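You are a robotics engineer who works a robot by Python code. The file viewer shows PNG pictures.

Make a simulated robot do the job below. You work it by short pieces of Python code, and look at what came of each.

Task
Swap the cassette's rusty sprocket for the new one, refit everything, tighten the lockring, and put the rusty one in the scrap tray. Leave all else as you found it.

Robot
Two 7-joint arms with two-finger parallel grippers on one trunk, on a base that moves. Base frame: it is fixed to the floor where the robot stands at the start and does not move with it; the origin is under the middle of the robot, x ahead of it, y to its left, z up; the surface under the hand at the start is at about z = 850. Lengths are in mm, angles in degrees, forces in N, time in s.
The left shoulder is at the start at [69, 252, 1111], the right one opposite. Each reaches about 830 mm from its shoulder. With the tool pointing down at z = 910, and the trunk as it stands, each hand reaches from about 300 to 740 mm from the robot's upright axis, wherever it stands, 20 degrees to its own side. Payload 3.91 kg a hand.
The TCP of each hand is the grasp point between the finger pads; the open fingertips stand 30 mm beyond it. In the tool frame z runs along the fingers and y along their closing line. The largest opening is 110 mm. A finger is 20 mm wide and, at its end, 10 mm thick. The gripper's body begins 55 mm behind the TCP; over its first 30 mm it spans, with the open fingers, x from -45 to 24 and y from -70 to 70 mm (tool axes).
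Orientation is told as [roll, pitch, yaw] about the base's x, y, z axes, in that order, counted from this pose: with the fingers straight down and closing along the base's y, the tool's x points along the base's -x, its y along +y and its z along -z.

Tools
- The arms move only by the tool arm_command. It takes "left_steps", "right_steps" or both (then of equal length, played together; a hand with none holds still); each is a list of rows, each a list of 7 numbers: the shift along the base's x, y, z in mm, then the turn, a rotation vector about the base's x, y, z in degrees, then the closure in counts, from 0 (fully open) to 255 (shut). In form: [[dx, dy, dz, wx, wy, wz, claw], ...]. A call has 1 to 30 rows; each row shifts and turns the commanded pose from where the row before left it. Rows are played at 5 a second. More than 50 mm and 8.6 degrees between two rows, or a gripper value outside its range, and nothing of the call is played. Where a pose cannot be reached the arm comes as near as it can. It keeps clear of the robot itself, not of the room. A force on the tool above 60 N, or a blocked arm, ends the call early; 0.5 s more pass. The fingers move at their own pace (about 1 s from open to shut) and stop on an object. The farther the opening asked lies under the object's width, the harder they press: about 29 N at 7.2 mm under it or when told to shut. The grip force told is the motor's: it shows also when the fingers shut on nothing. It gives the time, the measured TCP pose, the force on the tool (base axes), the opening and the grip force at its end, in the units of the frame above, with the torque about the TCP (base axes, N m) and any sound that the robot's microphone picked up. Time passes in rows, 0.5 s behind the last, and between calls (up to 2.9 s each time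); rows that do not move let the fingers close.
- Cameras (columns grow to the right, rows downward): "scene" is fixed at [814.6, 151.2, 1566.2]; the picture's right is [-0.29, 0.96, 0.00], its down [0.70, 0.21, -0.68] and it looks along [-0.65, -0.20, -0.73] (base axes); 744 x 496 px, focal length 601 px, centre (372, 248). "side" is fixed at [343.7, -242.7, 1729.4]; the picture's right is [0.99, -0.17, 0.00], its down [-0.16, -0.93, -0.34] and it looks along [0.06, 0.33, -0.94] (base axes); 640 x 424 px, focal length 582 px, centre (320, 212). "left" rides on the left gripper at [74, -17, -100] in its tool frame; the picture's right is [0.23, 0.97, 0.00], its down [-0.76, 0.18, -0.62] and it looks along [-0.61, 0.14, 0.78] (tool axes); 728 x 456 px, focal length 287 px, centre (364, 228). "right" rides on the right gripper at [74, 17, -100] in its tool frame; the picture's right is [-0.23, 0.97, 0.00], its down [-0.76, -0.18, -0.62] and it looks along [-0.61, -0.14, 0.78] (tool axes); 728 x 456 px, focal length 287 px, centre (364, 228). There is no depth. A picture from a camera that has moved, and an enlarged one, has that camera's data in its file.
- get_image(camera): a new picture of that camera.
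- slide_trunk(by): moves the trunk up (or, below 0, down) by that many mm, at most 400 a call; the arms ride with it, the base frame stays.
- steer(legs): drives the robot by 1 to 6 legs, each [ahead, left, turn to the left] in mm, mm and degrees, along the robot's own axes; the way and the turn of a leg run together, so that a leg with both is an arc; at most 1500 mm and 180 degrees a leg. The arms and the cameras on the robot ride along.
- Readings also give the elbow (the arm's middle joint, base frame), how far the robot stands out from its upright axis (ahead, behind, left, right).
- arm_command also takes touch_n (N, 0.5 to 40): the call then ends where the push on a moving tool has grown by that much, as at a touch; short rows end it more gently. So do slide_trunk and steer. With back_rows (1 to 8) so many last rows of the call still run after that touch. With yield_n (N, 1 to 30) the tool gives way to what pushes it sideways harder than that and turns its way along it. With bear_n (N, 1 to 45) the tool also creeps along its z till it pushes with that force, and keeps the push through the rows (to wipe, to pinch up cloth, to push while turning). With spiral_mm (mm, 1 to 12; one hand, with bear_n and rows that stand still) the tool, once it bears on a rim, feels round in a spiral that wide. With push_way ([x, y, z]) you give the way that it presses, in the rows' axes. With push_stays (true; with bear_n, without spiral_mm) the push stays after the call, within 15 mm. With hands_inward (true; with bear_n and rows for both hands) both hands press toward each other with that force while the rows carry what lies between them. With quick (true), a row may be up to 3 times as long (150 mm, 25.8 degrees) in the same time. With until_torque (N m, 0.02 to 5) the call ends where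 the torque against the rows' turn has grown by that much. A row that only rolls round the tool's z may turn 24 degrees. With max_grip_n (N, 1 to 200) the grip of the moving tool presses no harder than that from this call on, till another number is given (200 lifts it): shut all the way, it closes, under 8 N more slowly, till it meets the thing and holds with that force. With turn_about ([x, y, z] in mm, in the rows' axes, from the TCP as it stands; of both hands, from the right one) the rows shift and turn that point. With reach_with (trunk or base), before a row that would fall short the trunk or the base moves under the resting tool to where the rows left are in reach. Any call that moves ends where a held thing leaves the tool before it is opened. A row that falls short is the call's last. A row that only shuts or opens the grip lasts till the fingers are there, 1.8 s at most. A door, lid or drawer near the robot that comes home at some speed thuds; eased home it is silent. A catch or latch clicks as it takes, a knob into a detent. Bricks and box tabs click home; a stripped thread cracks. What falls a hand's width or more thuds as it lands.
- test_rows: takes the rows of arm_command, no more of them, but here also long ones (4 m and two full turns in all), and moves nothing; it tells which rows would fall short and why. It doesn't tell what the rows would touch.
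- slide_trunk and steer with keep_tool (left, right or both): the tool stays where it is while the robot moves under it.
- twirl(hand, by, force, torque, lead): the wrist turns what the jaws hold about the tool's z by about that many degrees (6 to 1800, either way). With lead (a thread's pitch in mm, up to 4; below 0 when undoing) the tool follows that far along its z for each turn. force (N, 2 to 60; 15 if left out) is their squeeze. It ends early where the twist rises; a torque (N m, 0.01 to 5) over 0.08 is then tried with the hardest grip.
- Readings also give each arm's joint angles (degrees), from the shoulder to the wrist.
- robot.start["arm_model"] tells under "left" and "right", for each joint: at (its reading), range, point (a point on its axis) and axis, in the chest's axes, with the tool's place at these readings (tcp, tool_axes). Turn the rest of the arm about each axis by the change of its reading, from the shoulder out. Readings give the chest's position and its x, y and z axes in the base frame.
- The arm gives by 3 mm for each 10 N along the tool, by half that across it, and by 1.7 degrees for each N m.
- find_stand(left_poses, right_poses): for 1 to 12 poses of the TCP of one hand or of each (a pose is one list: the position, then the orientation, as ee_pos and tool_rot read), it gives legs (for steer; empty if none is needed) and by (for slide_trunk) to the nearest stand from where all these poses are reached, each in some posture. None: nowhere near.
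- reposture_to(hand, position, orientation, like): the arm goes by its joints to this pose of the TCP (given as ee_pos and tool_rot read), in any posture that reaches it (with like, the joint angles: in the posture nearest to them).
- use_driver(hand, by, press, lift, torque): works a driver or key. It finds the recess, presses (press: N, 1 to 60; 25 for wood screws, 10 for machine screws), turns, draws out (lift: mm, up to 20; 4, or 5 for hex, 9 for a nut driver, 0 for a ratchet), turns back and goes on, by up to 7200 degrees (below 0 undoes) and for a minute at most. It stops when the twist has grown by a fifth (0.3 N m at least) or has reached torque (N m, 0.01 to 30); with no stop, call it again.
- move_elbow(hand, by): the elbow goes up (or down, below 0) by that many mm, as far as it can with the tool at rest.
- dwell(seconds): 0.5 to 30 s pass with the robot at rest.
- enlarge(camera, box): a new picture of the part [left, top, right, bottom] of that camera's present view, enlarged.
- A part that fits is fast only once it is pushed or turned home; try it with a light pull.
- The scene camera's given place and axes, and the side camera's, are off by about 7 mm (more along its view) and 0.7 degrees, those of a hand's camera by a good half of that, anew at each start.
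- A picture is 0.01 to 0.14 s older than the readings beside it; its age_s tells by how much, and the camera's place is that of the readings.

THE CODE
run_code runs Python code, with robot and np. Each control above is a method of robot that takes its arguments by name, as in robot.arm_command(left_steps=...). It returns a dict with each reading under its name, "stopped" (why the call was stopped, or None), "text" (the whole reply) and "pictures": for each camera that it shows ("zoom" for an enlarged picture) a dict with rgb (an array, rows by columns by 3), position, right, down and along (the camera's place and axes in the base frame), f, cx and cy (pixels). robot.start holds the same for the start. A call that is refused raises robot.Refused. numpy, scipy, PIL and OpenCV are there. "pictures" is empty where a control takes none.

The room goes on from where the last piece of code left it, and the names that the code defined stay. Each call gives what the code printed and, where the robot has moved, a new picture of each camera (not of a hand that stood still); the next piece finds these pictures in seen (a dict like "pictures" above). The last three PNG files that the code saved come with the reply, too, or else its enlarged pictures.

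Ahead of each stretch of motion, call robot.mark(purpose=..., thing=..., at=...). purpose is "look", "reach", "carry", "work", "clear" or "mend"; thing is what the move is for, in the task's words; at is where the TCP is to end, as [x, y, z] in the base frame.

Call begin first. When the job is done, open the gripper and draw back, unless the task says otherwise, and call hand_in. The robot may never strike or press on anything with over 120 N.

Request:
begin()

```text
The code runs in /workdir/runs/start0.
time: 0.0
left_ee_pos: [324.8, 169.8, 1159.2]
left_tool_rot: [-0.1, -0.1, 0.0]
left_ft_force: [-0.4, -0.8, -0.1]
left_moment: [-0.01, 0.01, -0.03]
left_gripper_width: 110.0
left_grip_force: 0.1
left_joint angles: [147.2, 43.0, -72.7, 122.9, 128.8, -106.8, 89.2]
left_elbow: [299.9, 458.8, 1240.4]
right_ee_pos: [407.7, -141.2, 1167.9]
right_tool_rot: [-0.1, 0.0, 0.0]
right_ft_force: [0.3, 0.5, -0.7]
right_moment: [0.01, -0.03, 0.01]
right_gripper_width: 109.9
right_grip_force: 0.1
right_joint angles: [137.4, 32.6, -67.6, 106.0, -63.9, 115.2, -97.6]
right_elbow: [342.9, -410.1, 1215.2]
trunk travel left (down, up): [-375.0, 139.0]
robot x, y, heading: [-1.2, -1.6, 0.1]
stands out: [456.0, 300.0, 529.0, 480.0]
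chest position: [52.3, -0.6, 1120.4]
chest axes: [[0.8749, 0.0, -0.4843], [0.0, 1.0, 0.0], [0.4843, 0.0, 0.8749]]
at 0 s; pictures: scene, right, left, side
```

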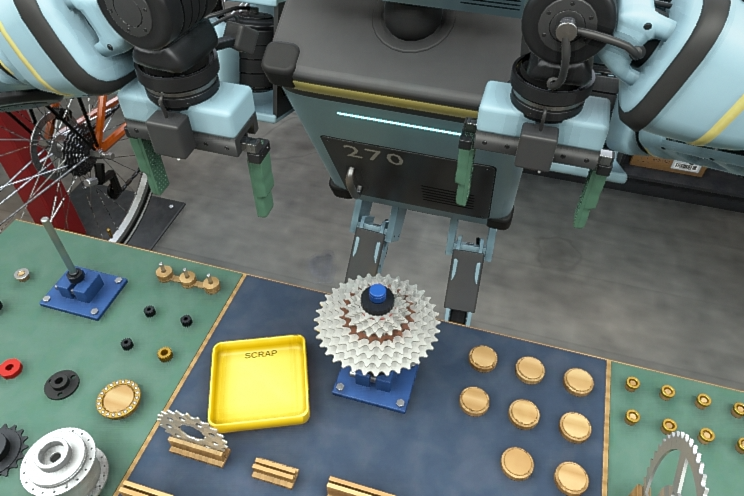

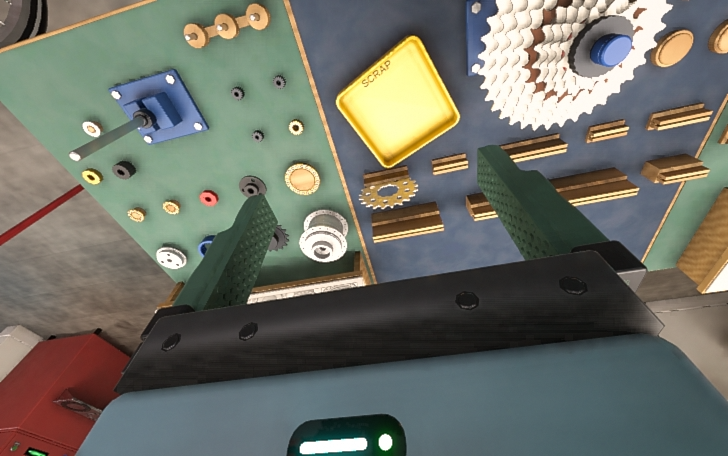

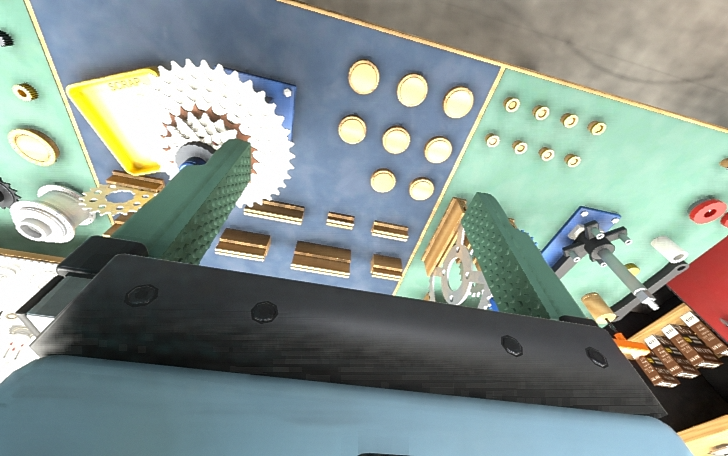

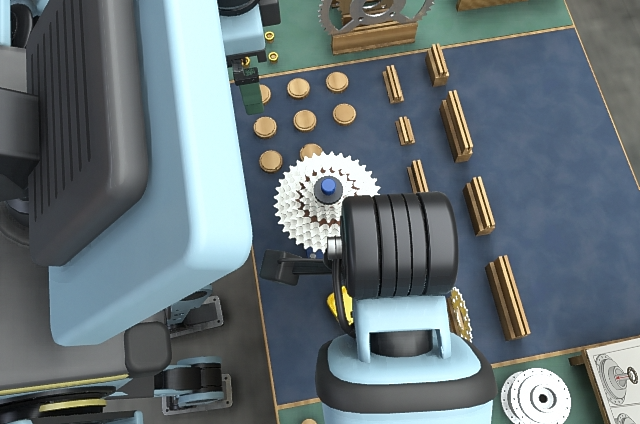

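```python
import json
print(robot.start.keys())
print(robot.start['arm_model'])
for k,v in robot.start['pictures'].items():
    print(k,{a:(np.round(b,4).tolist() if a!='rgb' else b.shape) for a,b in v.items()})
r=robot.enlarge(camera='scene',box=[300,260,460,420])
r=robot.enlarge(camera='side',box=[260,135,400,275])
r=robot.enlarge(camera='right',box=[470,0,690,140])
print(r['text'])
```

```text
dict_keys(['stopped', 'text', 'time', 'left_ee_pos', 'left_tool_rot', 'left_ft_force', 'left_moment', 'left_gripper_width', 'left_grip_force', 'left_joint angles', 'left_elbow', 'right_ee_pos', 'right_tool_rot', 'right_ft_force', 'right_moment', 'right_gripper_width', 'right_grip_force', 'right_joint angles', 'right_elbow', 'trunk travel left (down, up)', 'robot x, y, heading', 'stands out', 'chest position', 'chest axes', 'pictures', 'arm_model'])
{'left': {'at': [147.15, 42.98, -72.73, 122.92, 128.8, -106.79, 89.24], 'range': [[-66.0, 170.0], [-23.0, 147.0], [-147.0, 147.0], [2.0, 144.0], [-164.0, 164.0], [-115.0, 115.0], [-172.0, 172.0]], 'point': [[20.0, 182.0, 0.0], [20.0, 252.0, 0.0], [59.6, 320.1, 61.4], [155.2, 457.9, 225.8], [154.2, 369.7, 278.4], [127.3, 169.8, 332.8], [154.0, 169.7, 284.6]], 'axis': [[0.0, -1.0, 0.0], [-0.8401, 0.0, 0.5424], [-0.3968, -0.6818, -0.6146], [0.912, -0.2172, -0.3479], [0.1286, 0.9569, -0.2603], [-0.875, -0.014, -0.4839], [-0.484, 0.0012, 0.8751]], 'slides': [False, False, False, False, False, False, False], 'tcp': [219.3, 169.5, 166.5], 'tool_axes': [[-0.8751, -0.0007, -0.484], [0.0, 1.0, -0.0014], [0.484, -0.0012, -0.8751]]}, 'right': {'at': [137.37, 32.6, -67.63, 105.96, -63.91, 115.16, -97.57], 'range': [[-66.0, 170.0], [-23.0, 147.0], [-147.0, 147.0], [2.0, 144.0], [-164.0, 164.0], [-115.0, 115.0], [-172.0, 172.0]], 'point': [[20.0, -182.0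, 0.0], [20.0, -252.0, 0.0], [77.0, -305.8, 61.9], [211.6, -407.9, 225.0], [218.6, -328.9, 290.3], [197.3, -141.4, 380.1], [223.9, -141.4, 331.9]], 'axis': [[0.0, -1.0, 0.0], [0.7357, 0.0, -0.6773], [0.5706, -0.5388, 0.6198], [-0.8192, -0.3207, 0.4754], [-0.1017, 0.8972, 0.4298], [-0.8672, 0.1318, -0.4802], [0.4845, 0.0001, -0.8748]], 'slides': [False, False, False, False, False, False, False], 'tcp': [289.4, -141.4, 213.8], 'tool_axes': [[-0.8748, 0.0, -0.4845], [-0.0001, 1.0, 0.0001], [0.4845, 0.0001, -0.8748]]}}
scene {'position': [814.6, 151.2, 1566.2], 'right': [-0.2919, 0.9565, 0.0], 'down': [0.702, 0.2142, -0.6792], 'along': [-0.6497, -0.1982, -0.7339], 'f': 601.2, 'cx': 372.0, 'cy': 248.0, 'age_s': 0.035, 'rgb': (496, 744, 3)}
right {'position': [334.6, -124.2, 1267.6], 'right': [0.2281, 0.9736, 0.0002], 'down': [0.7618, -0.1786, 0.6226], 'along': [0.6063, -0.1419, -0.7825], 'f': 286.9, 'cx': 364.0, 'cy': 228.0, 'age_s': 0.042, 'rgb': (456, 728, 3)}
left {'position': [251.5, 153.8, 1259.8], 'right': [-0.228, 0.9737, -0.001], 'down': [0.7611, 0.1789, 0.6234], 'along': [0.6072, 0.1414, -0.7818], 'f': 286.9, 'cx': 364.0, 'cy': 228.0, 'age_s': 0.034, 'rgb': (456, 728, 3)}
side {'position': [343.7, -242.7, 1729.4], 'right': [0.9854, -0.1702, 0.0], 'down': [-0.1601, -0.9273, -0.3382], 'along': [0.0576, 0.3333, -0.9411], 'f': 582.5, 'cx': 320.0, 'cy': 212.0, 'age_s': 0.089, 'rgb': (424, 640, 3)}
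3.26 times; it has an f, cx and cy of its own
at 0 s; pictures: 002_zoom.png, 003_zoom.png, 004_zoom.png
```

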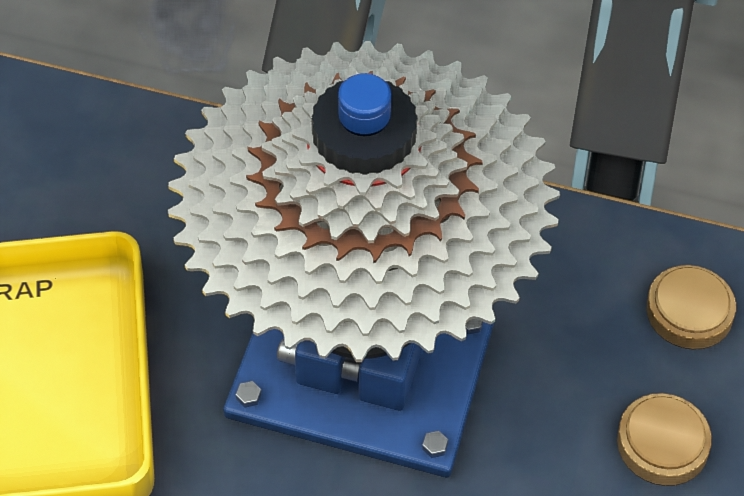

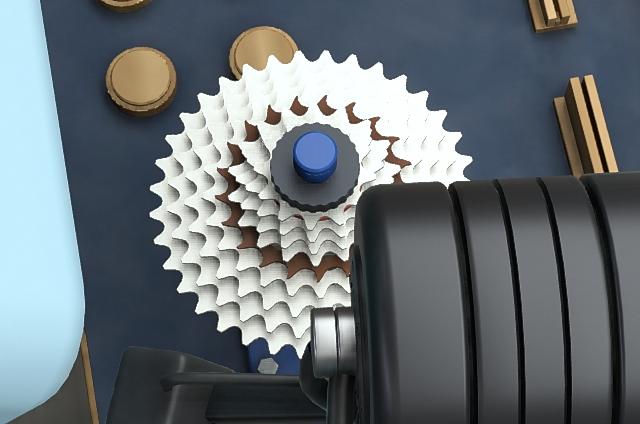

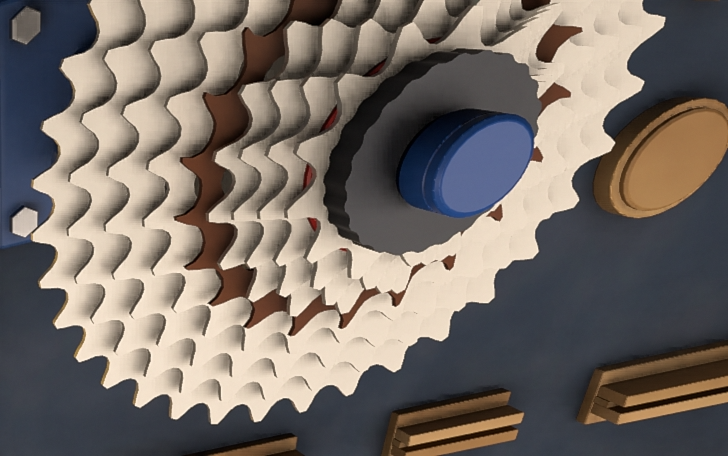

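```python
from PIL import Image
def save(p,name):
    Image.fromarray(p['rgb']).save(name)
Z={}
def zoom(cam,box,name=None):
    r=robot.enlarge(camera=cam,box=box)
    p=r['pictures']['zoom']
    if name: Z[name]=p
    return p
zoom('scene',[335,275,425,355],'s1')
zoom('scene',[140,390,320,496],'s2')
zoom('right',[340,140,480,250],'r1')
```

```text
at 0 s; pictures: 005_zoom.png, 006_zoom.png, 007_zoom.png
```

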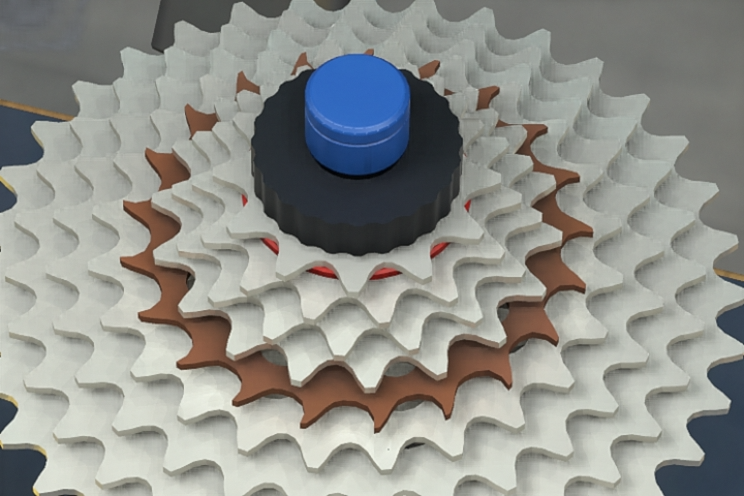

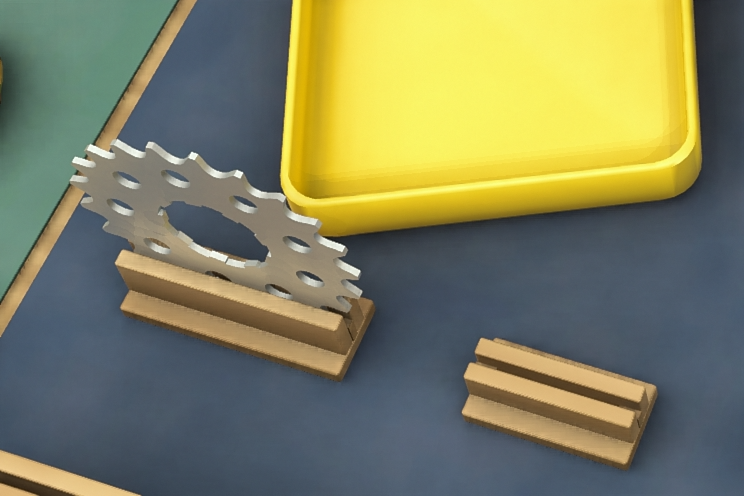

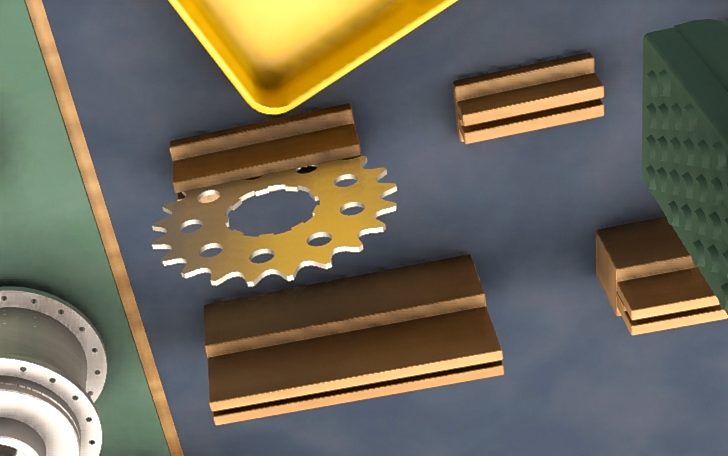

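```python
zoom('side',[360,30,560,350],'d1')
zoom('side',[540,324,640,424],'d2')
zoom('left',[60,40,320,230],'l1')
```

```text
at 0 s; pictures: 008_zoom.png, 009_zoom.png, 010_zoom.png
```

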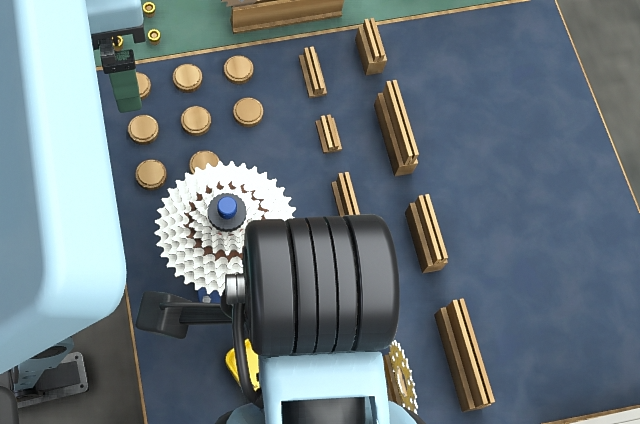

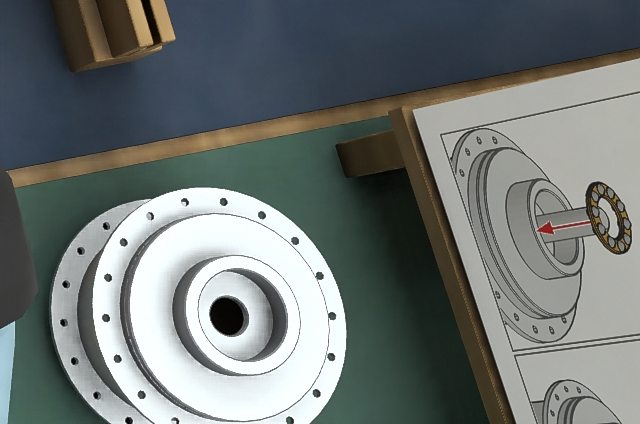

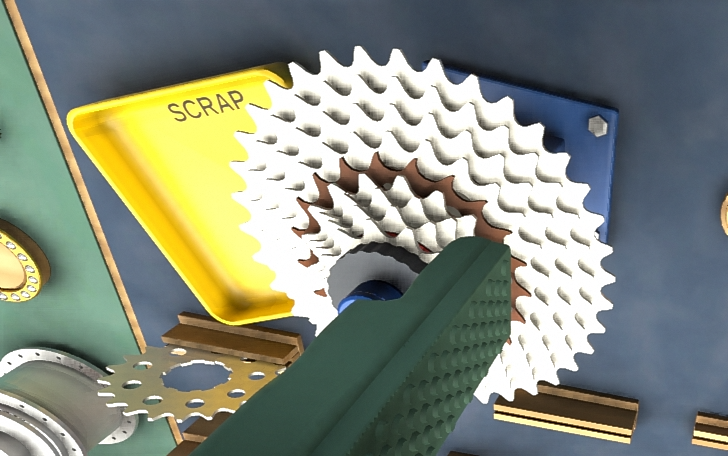

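```python
import cv2
from scipy.spatial.transform import Rotation as Rot
from scipy.optimize import least_squares
def cam(p):
    return np.array(p['position'],float),np.array([p['right'],p['down'],p['along']],float),p['f'],p['cx'],p['cy']
def proj(p,X):
    o,R,f,cx,cy=cam(p); X=np.atleast_2d(np.array(X,float)); d=(X-o)@R.T
    return np.stack([cx+f*d[:,0]/d[:,2],cy+f*d[:,1]/d[:,2]],1)
def ray(p,uv):
    o,R,f,cx,cy=cam(p); d=np.array([(uv[0]-cx)/f,(uv[1]-cy)/f,1.0])@R
    return o,d/np.linalg.norm(d)
def onz(p,uv,z):
    o,d=ray(p,uv); return o+d*(z-o[2])/d[2]
def tri(*obs):
    A=np.zeros((3,3));b=np.zeros(3)
    for p,uv in obs:
        o,d=ray(p,uv); M=np.eye(3)-np.outer(d,d); A+=M;b+=M@o
    X=np.linalg.solve(A,b)
    res=[np.linalg.norm((np.eye(3)-np.outer(ray(p,uv)[1],ray(p,uv)[1]))@(X-ray(p,uv)[0])) for p,uv in obs]
    return X,np.round(res,2)
P0=robot.start['pictures']
np.set_printoptions(precision=2,suppress=True,linewidth=160)
zoom('side',[280,150,380,250],'d3')
zoom('right',[540,0,680,110],'r2')
zoom('scene',[310,270,445,380],'s3')
for k in ['d3','r2','s3','s1','s2','r1']:
    print(k,Z[k]['f'],Z[k]['cx'],Z[k]['cy'],Z[k]['rgb'].shape)
print(tri((P0['scene'],(377.5,289.5)),(P0['side'],(328.5,185.5)),(P0['right'],(617,48))))
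```

```text
d3 2469.7 277.6 262.9 (424, 640, 3)
r2 1189.4 -655.8 945.2 (456, 728, 3)
s3 2710.9 347.2 -99.2 (496, 744, 3)
s1 3727.5 322.4 -167.4 (496, 744, 3)
s2 2485.0 958.9 -529.1 (496, 744, 3)
r1 1189.4 173.3 364.8 (456, 728, 3)
(array([ 402.19,   35.58, 1037.15]), array([3.95, 0.98, 4.03]))
at 0 s; pictures: 011_zoom.png, 012_zoom.png, 013_zoom.png
```

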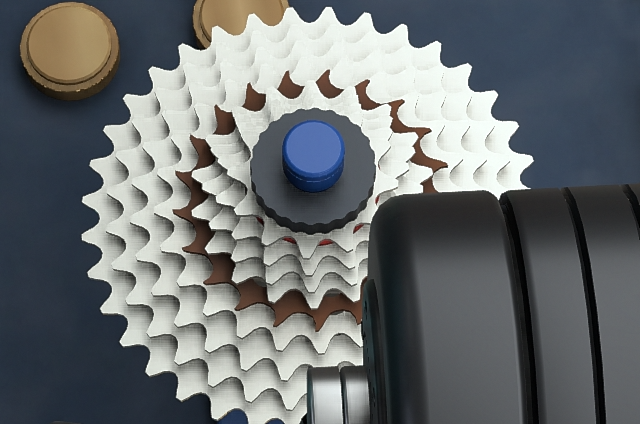

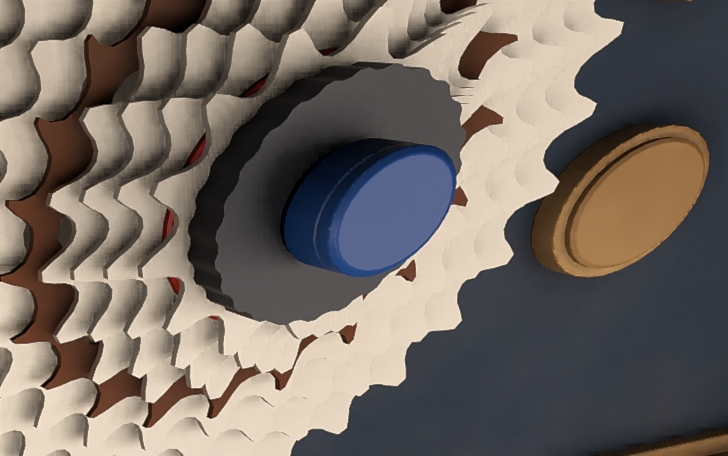

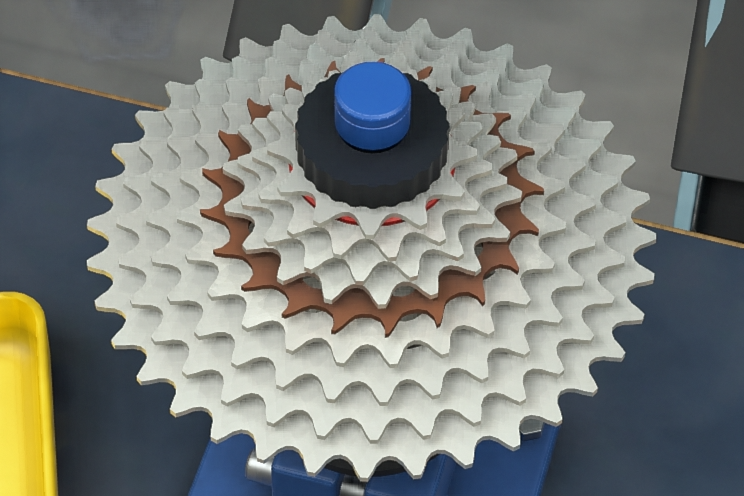

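```python
def crop(p,box,s,name,gamma=1.0,clahe=False):
    im=p['rgb'] if isinstance(p,dict) else p
    c=im[box[1]:box[3],box[0]:box[2]].copy()
    if clahe:
        lab=cv2.cvtColor(c,cv2.COLOR_RGB2LAB); lab[...,0]=cv2.createCLAHE(3.0,(4,4)).apply(lab[...,0]); c=cv2.cvtColor(lab,cv2.COLOR_LAB2RGB)
    if gamma!=1: c=(255*(c/255.)**gamma).astype(np.uint8)
    c=cv2.resize(c,None,fx=s,fy=s,interpolation=cv2.INTER_CUBIC)
    Image.fromarray(c).save(name)
crop(Z['s1'],[110,140,610,450],2.4,'a.png',clahe=True)
crop(Z['r2'],[0,20,480,456],2.2,'b.png',clahe=True)
```

```text
at 0 s; pictures: a.png, b.png
```

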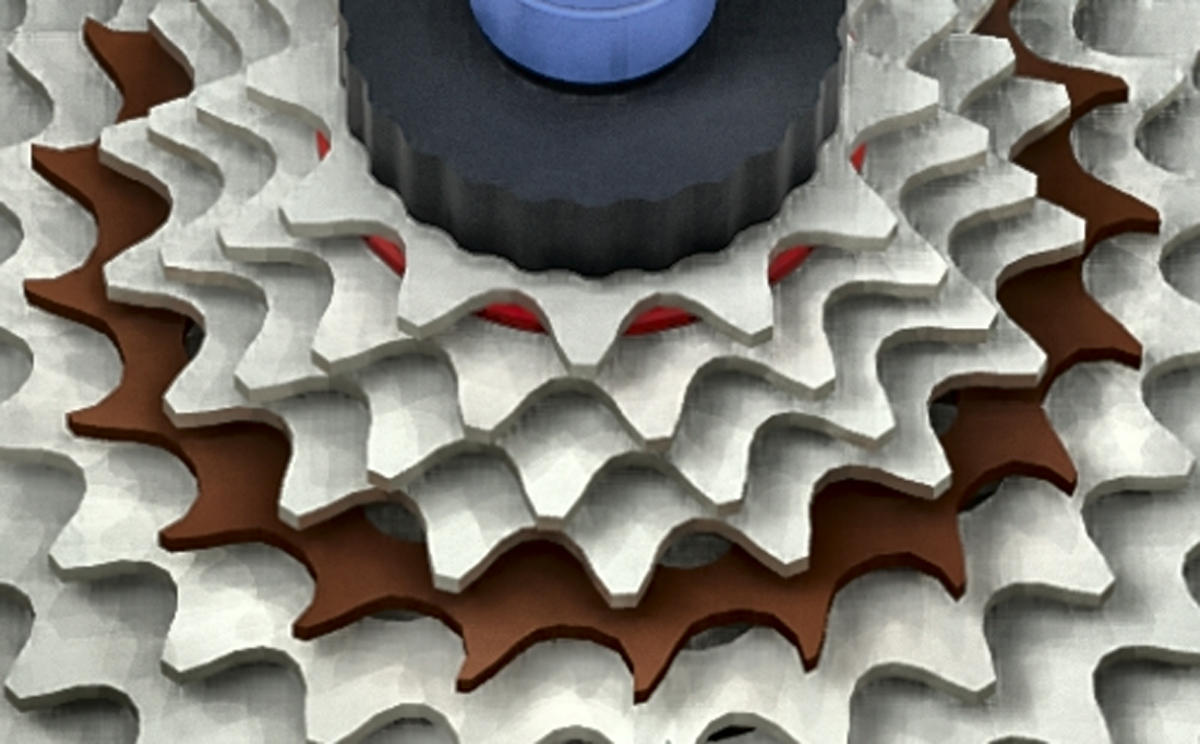

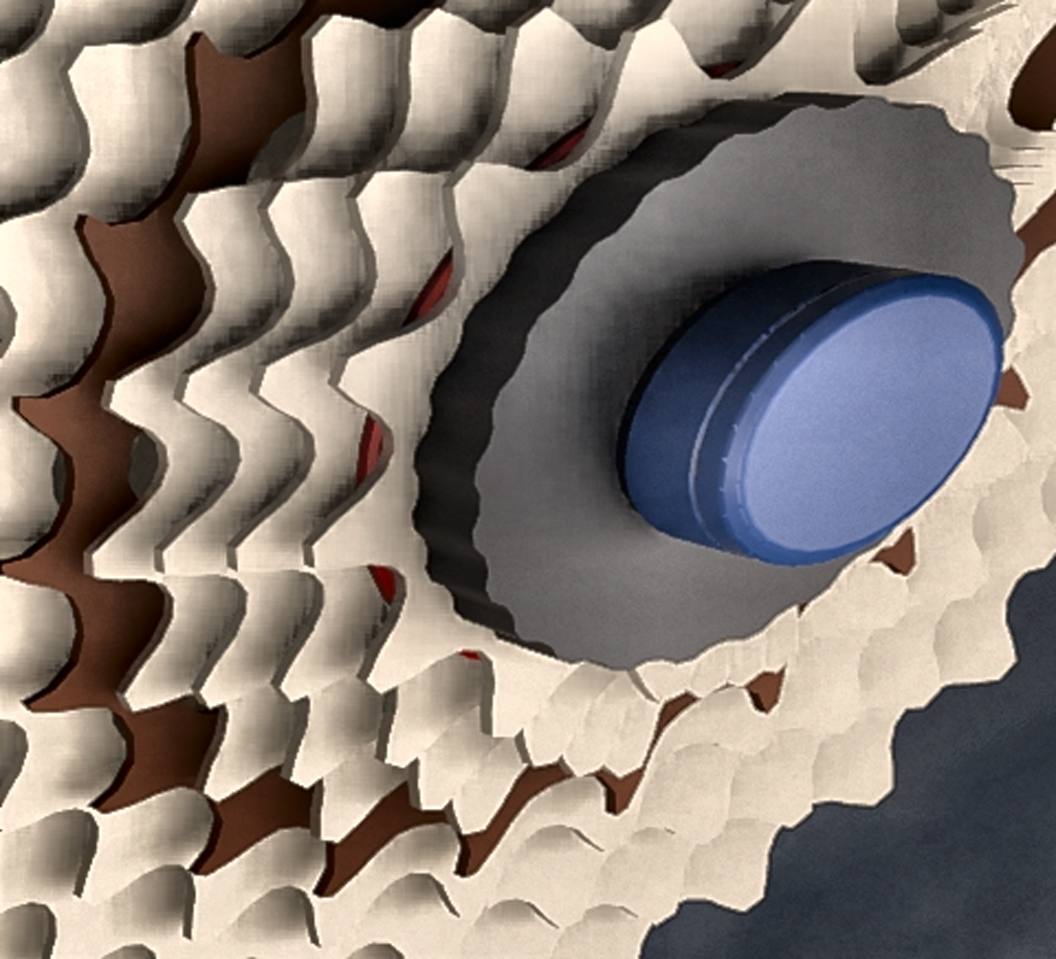

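```python
zoom('scene',[440,120,620,240],'sfl')
zoom('scene',[115,115,295,235],'sfr')
zoom('scene',[440,335,620,496],'spad')
```

```text
at 0 s; pictures: 014_zoom.png, 015_zoom.png, 016_zoom.png
```

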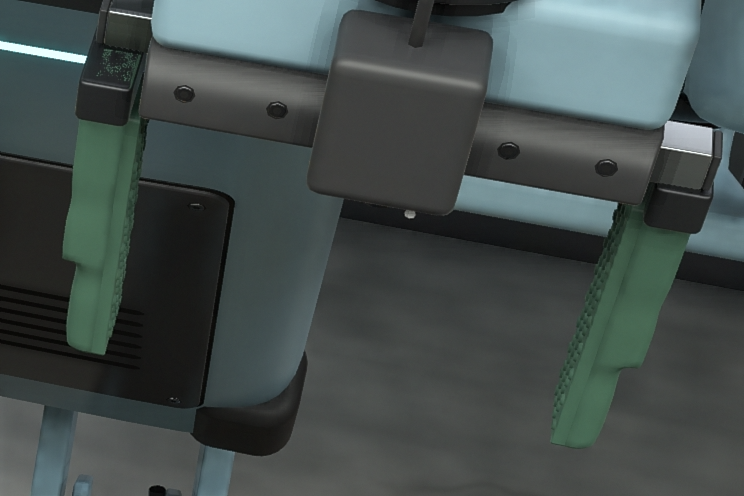

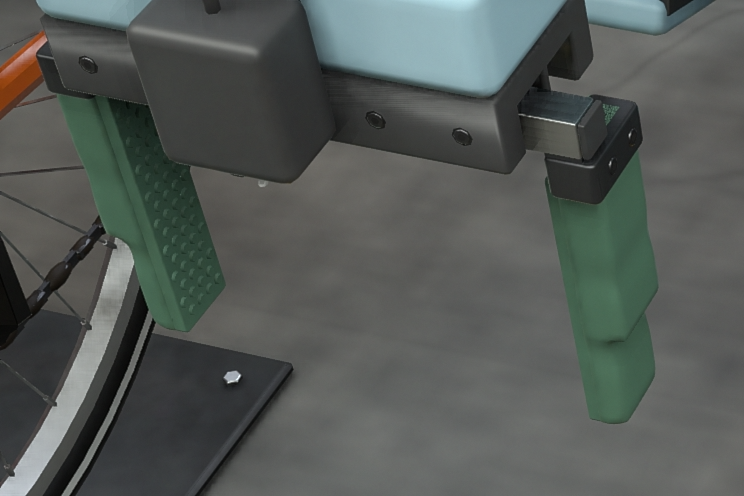

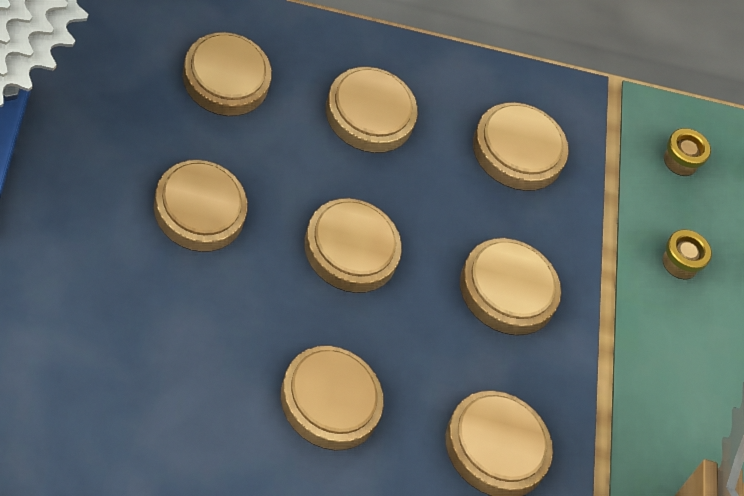

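```python
zoom('side',[220,60,380,180],'dpad')
zoom('left',[300,50,530,210],'lpad')
zoom('scene',[150,395,240,470],'snew')
```

```text
at 0 s; pictures: 017_zoom.png, 018_zoom.png, 019_zoom.png
```

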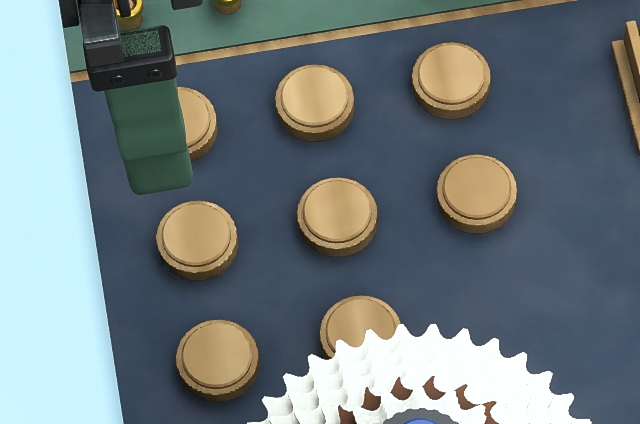

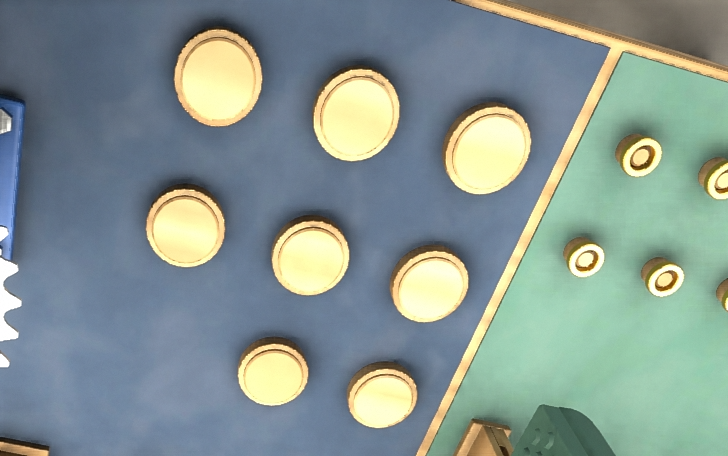

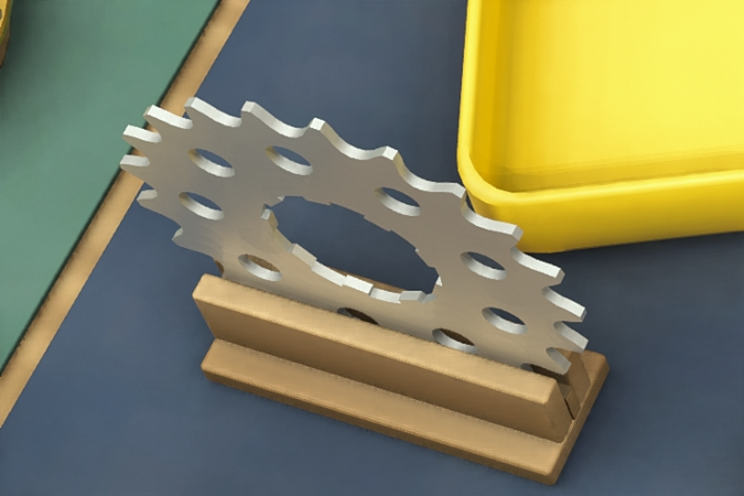

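```python
R0=np.diag([-1.,1,-1])
def toolR(rpy):
    return Rot.from_euler('xyz',rpy,degrees=True).as_matrix()@R0
def pose(r,h):
    return np.array(r[h+'_ee_pos'],float),toolR(r[h+'_tool_rot'])
def draw(p,lines,name=None,s=2,im=None,col=(255,0,0),box=None,gamma=1):
    if im is None:
        src=p['rgb']
        if gamma!=1: src=(255*(src/255.)**gamma).astype(np.uint8)
        im=cv2.resize(src,None,fx=s,fy=s,interpolation=cv2.INTER_CUBIC)
    for L in lines:
        uv=proj(p,L)*s-0.5
        if len(uv)==1: cv2.circle(im,tuple(np.round(uv[0]*16).astype(int)),32,col,-1,cv2.LINE_AA,4)
        else: cv2.polylines(im,[np.round(uv*16).astype(np.int32)],False,col,1,cv2.LINE_AA,4)
    if name:
        o=im if box is None else im[int(box[1]*s):int(box[3]*s),int(box[0]*s):int(box[2]*s)]
        Image.fromarray(o).save(name)
    return im
def fingers(r,h,w=None):
    t,R=pose(r,h); w=r[h+'_gripper_width'] if w is None else w
    out=[]
    for sg in(-1,1):
        y=sg*w/2
        out.append(np.array([[10,y,-45],[10,y,30],[-10,y,30],[-10,y,-45]])@R.T+t)
        out.append(np.array([[10,y,30],[10,y+sg*10,30],[-10,y+sg*10,30],[-10,y,30]])@R.T+t)
    return out
S=robot.start
zoom('right',[150,130,630,330],'rf'); zoom('left',[100,120,600,330],'lf')
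draw(Z['rf'],fingers(S,'right'),'a.png',gamma=0.7)
draw(Z['lf'],fingers(S,'left'),'b.png',gamma=0.7)
im1=draw(Z['sfr'],fingers(S,'right'),s=1);im2=draw(Z['sfl'],fingers(S,'left'),s=1)
Image.fromarray(np.hstack([im1,im2])).save('c.png')
```

```text
at 0 s; pictures: a.png, b.png, c.png
```

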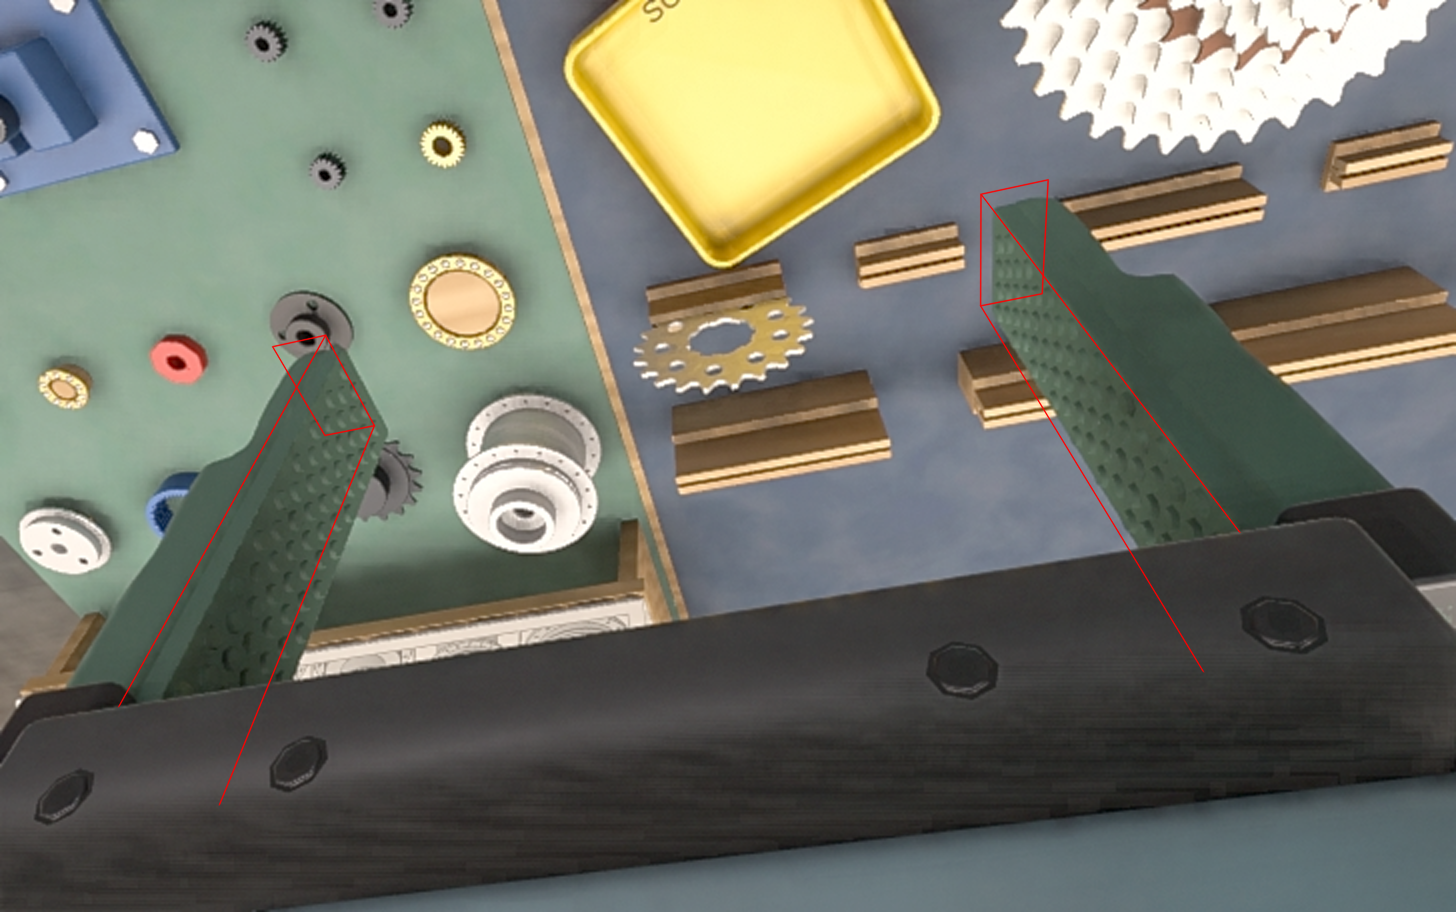

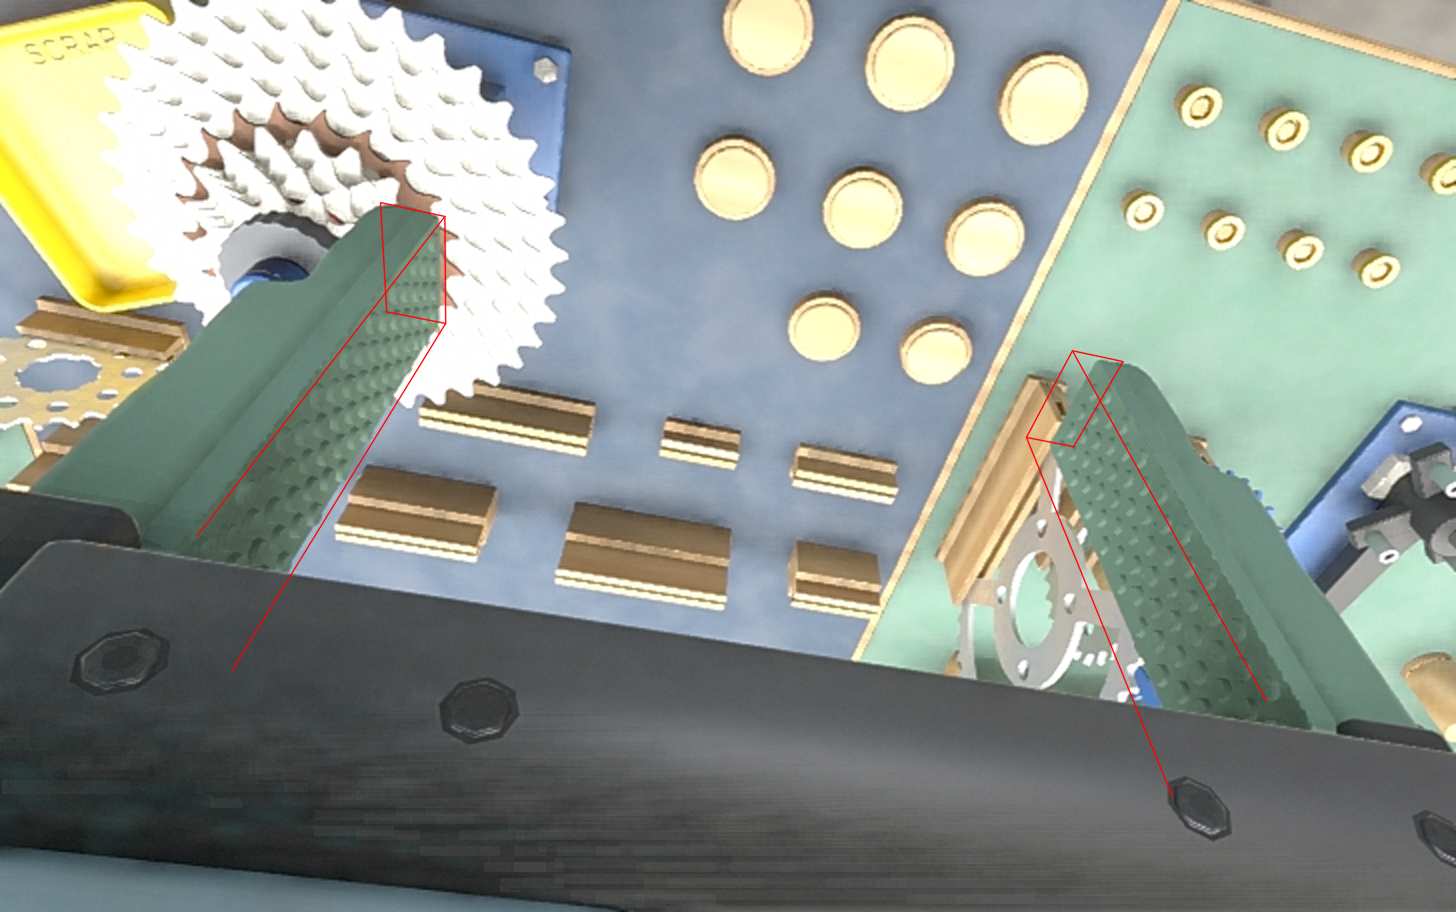

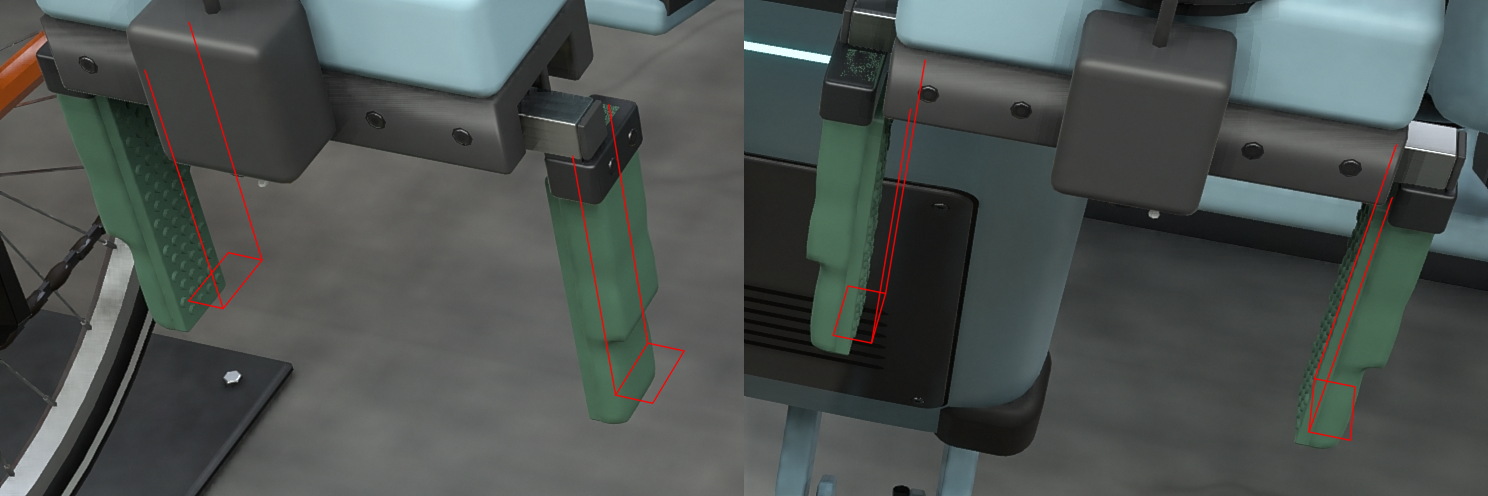

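```python
def grid(p,step=50,gamma=1):
    im=p['rgb'].copy()
    if gamma!=1: im=(255*(im/255.)**gamma).astype(np.uint8)
    for x in range(0,im.shape[1],step):
        cv2.line(im,(x,0),(x,6),(255,255,0),1); cv2.putText(im,str(x),(x+2,16),0,0.35,(255,255,0),1)
    for y in range(0,im.shape[0],step):
        cv2.line(im,(0,y),(6,y),(255,255,0),1); cv2.putText(im,str(y),(8,y+4),0,0.35,(255,255,0),1)
    return im
zoom('right',[205,180,325,255],'rfa'); zoom('right',[440,130,560,205],'rfb')
zoom('left',[180,125,300,200],'lfa'); zoom('left',[425,180,545,255],'lfb')
Image.fromarray(np.hstack([grid(Z['rfa'],gamma=.7),grid(Z['rfb'],gamma=.7)])).save('a.png')
Image.fromarray(np.hstack([grid(Z['lfa'],gamma=.7),grid(Z['lfb'],gamma=.7)])).save('b.png')
zoom('side',[220,40,320,130],'dfl')
Image.fromarray(grid(Z['dfl'])).save('c.png')
```

```text
at 0 s; pictures: a.png, b.png, c.png
```

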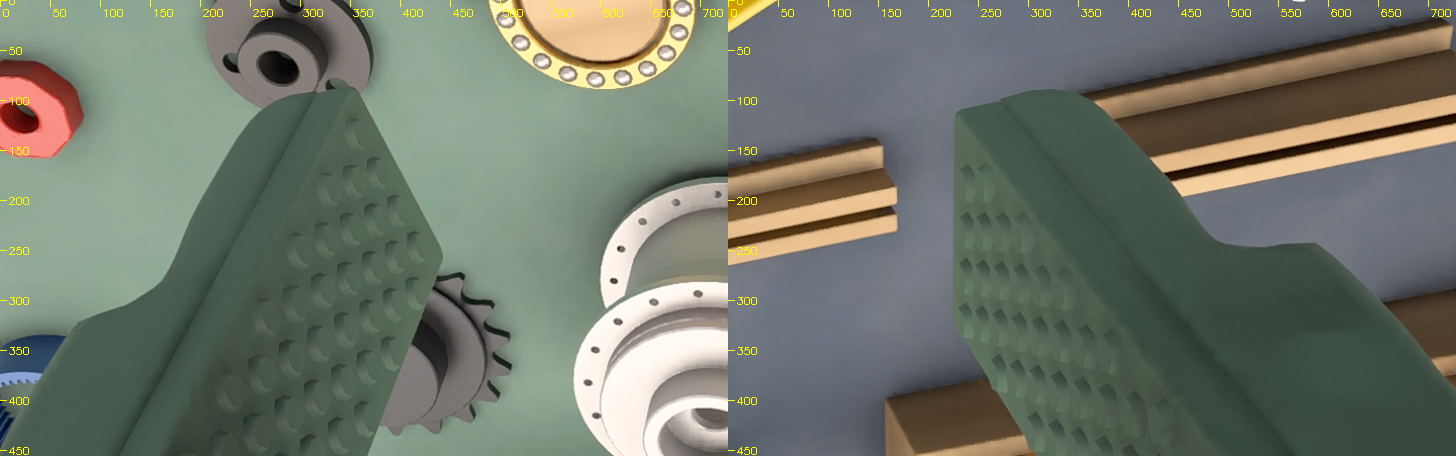

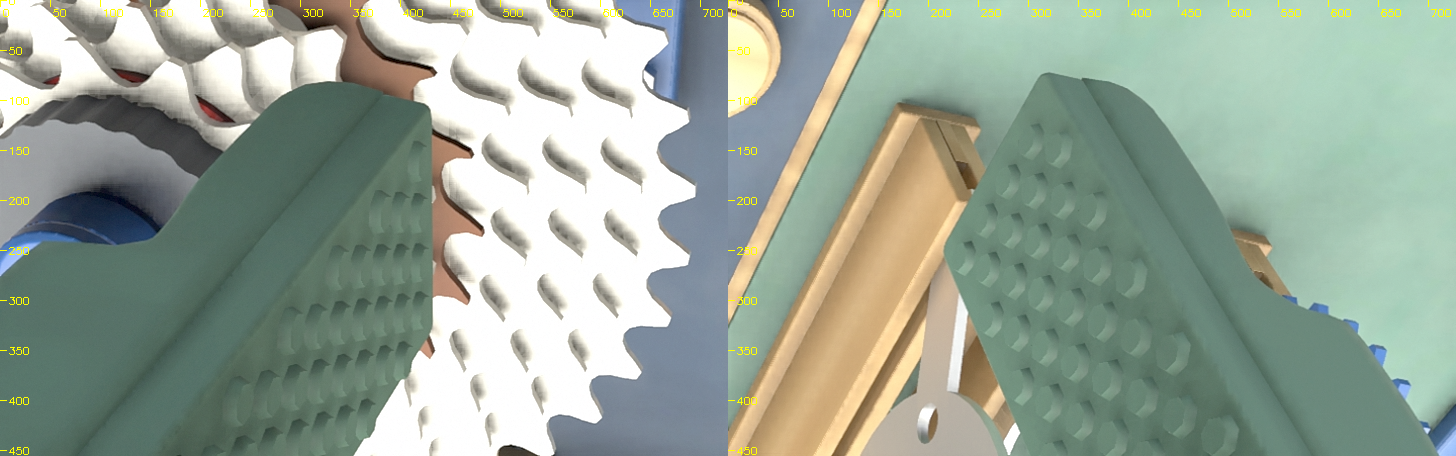

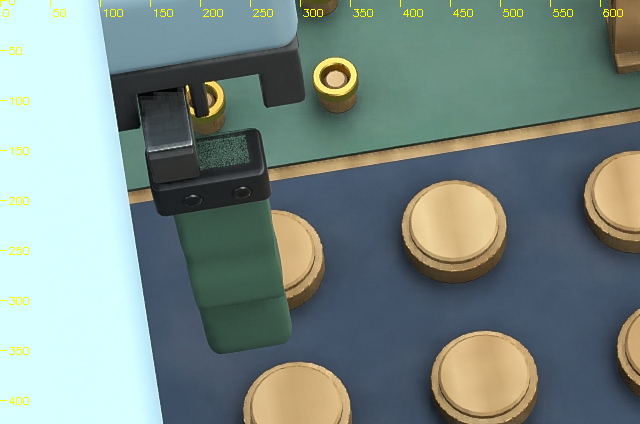

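```python
zoom('scene',[20,250,230,390],'sg'); zoom('right',[90,0,330,150],'rg')
zoom('scene',[230,330,440,496],'sm'); zoom('right',[330,0,728,250],'rm')
zoom('left',[180,70,420,290],'lm'); zoom('side',[370,30,560,350],'dm')
Image.fromarray(np.hstack([grid(Z['sg'])[:456],grid(Z['rg'])])).save('a.png')
Image.fromarray(np.hstack([grid(Z['sm'])[:496],np.vstack([grid(Z['rm']),np.zeros((40,728,3),np.uint8)])])).save('b.png')
Image.fromarray(np.hstack([grid(Z['lm']),np.vstack([grid(Z['dm']),np.zeros((32,640,3),np.uint8)])])).save('c.png')
```

```text
at 0 s; pictures: a.png, b.png, c.png
```

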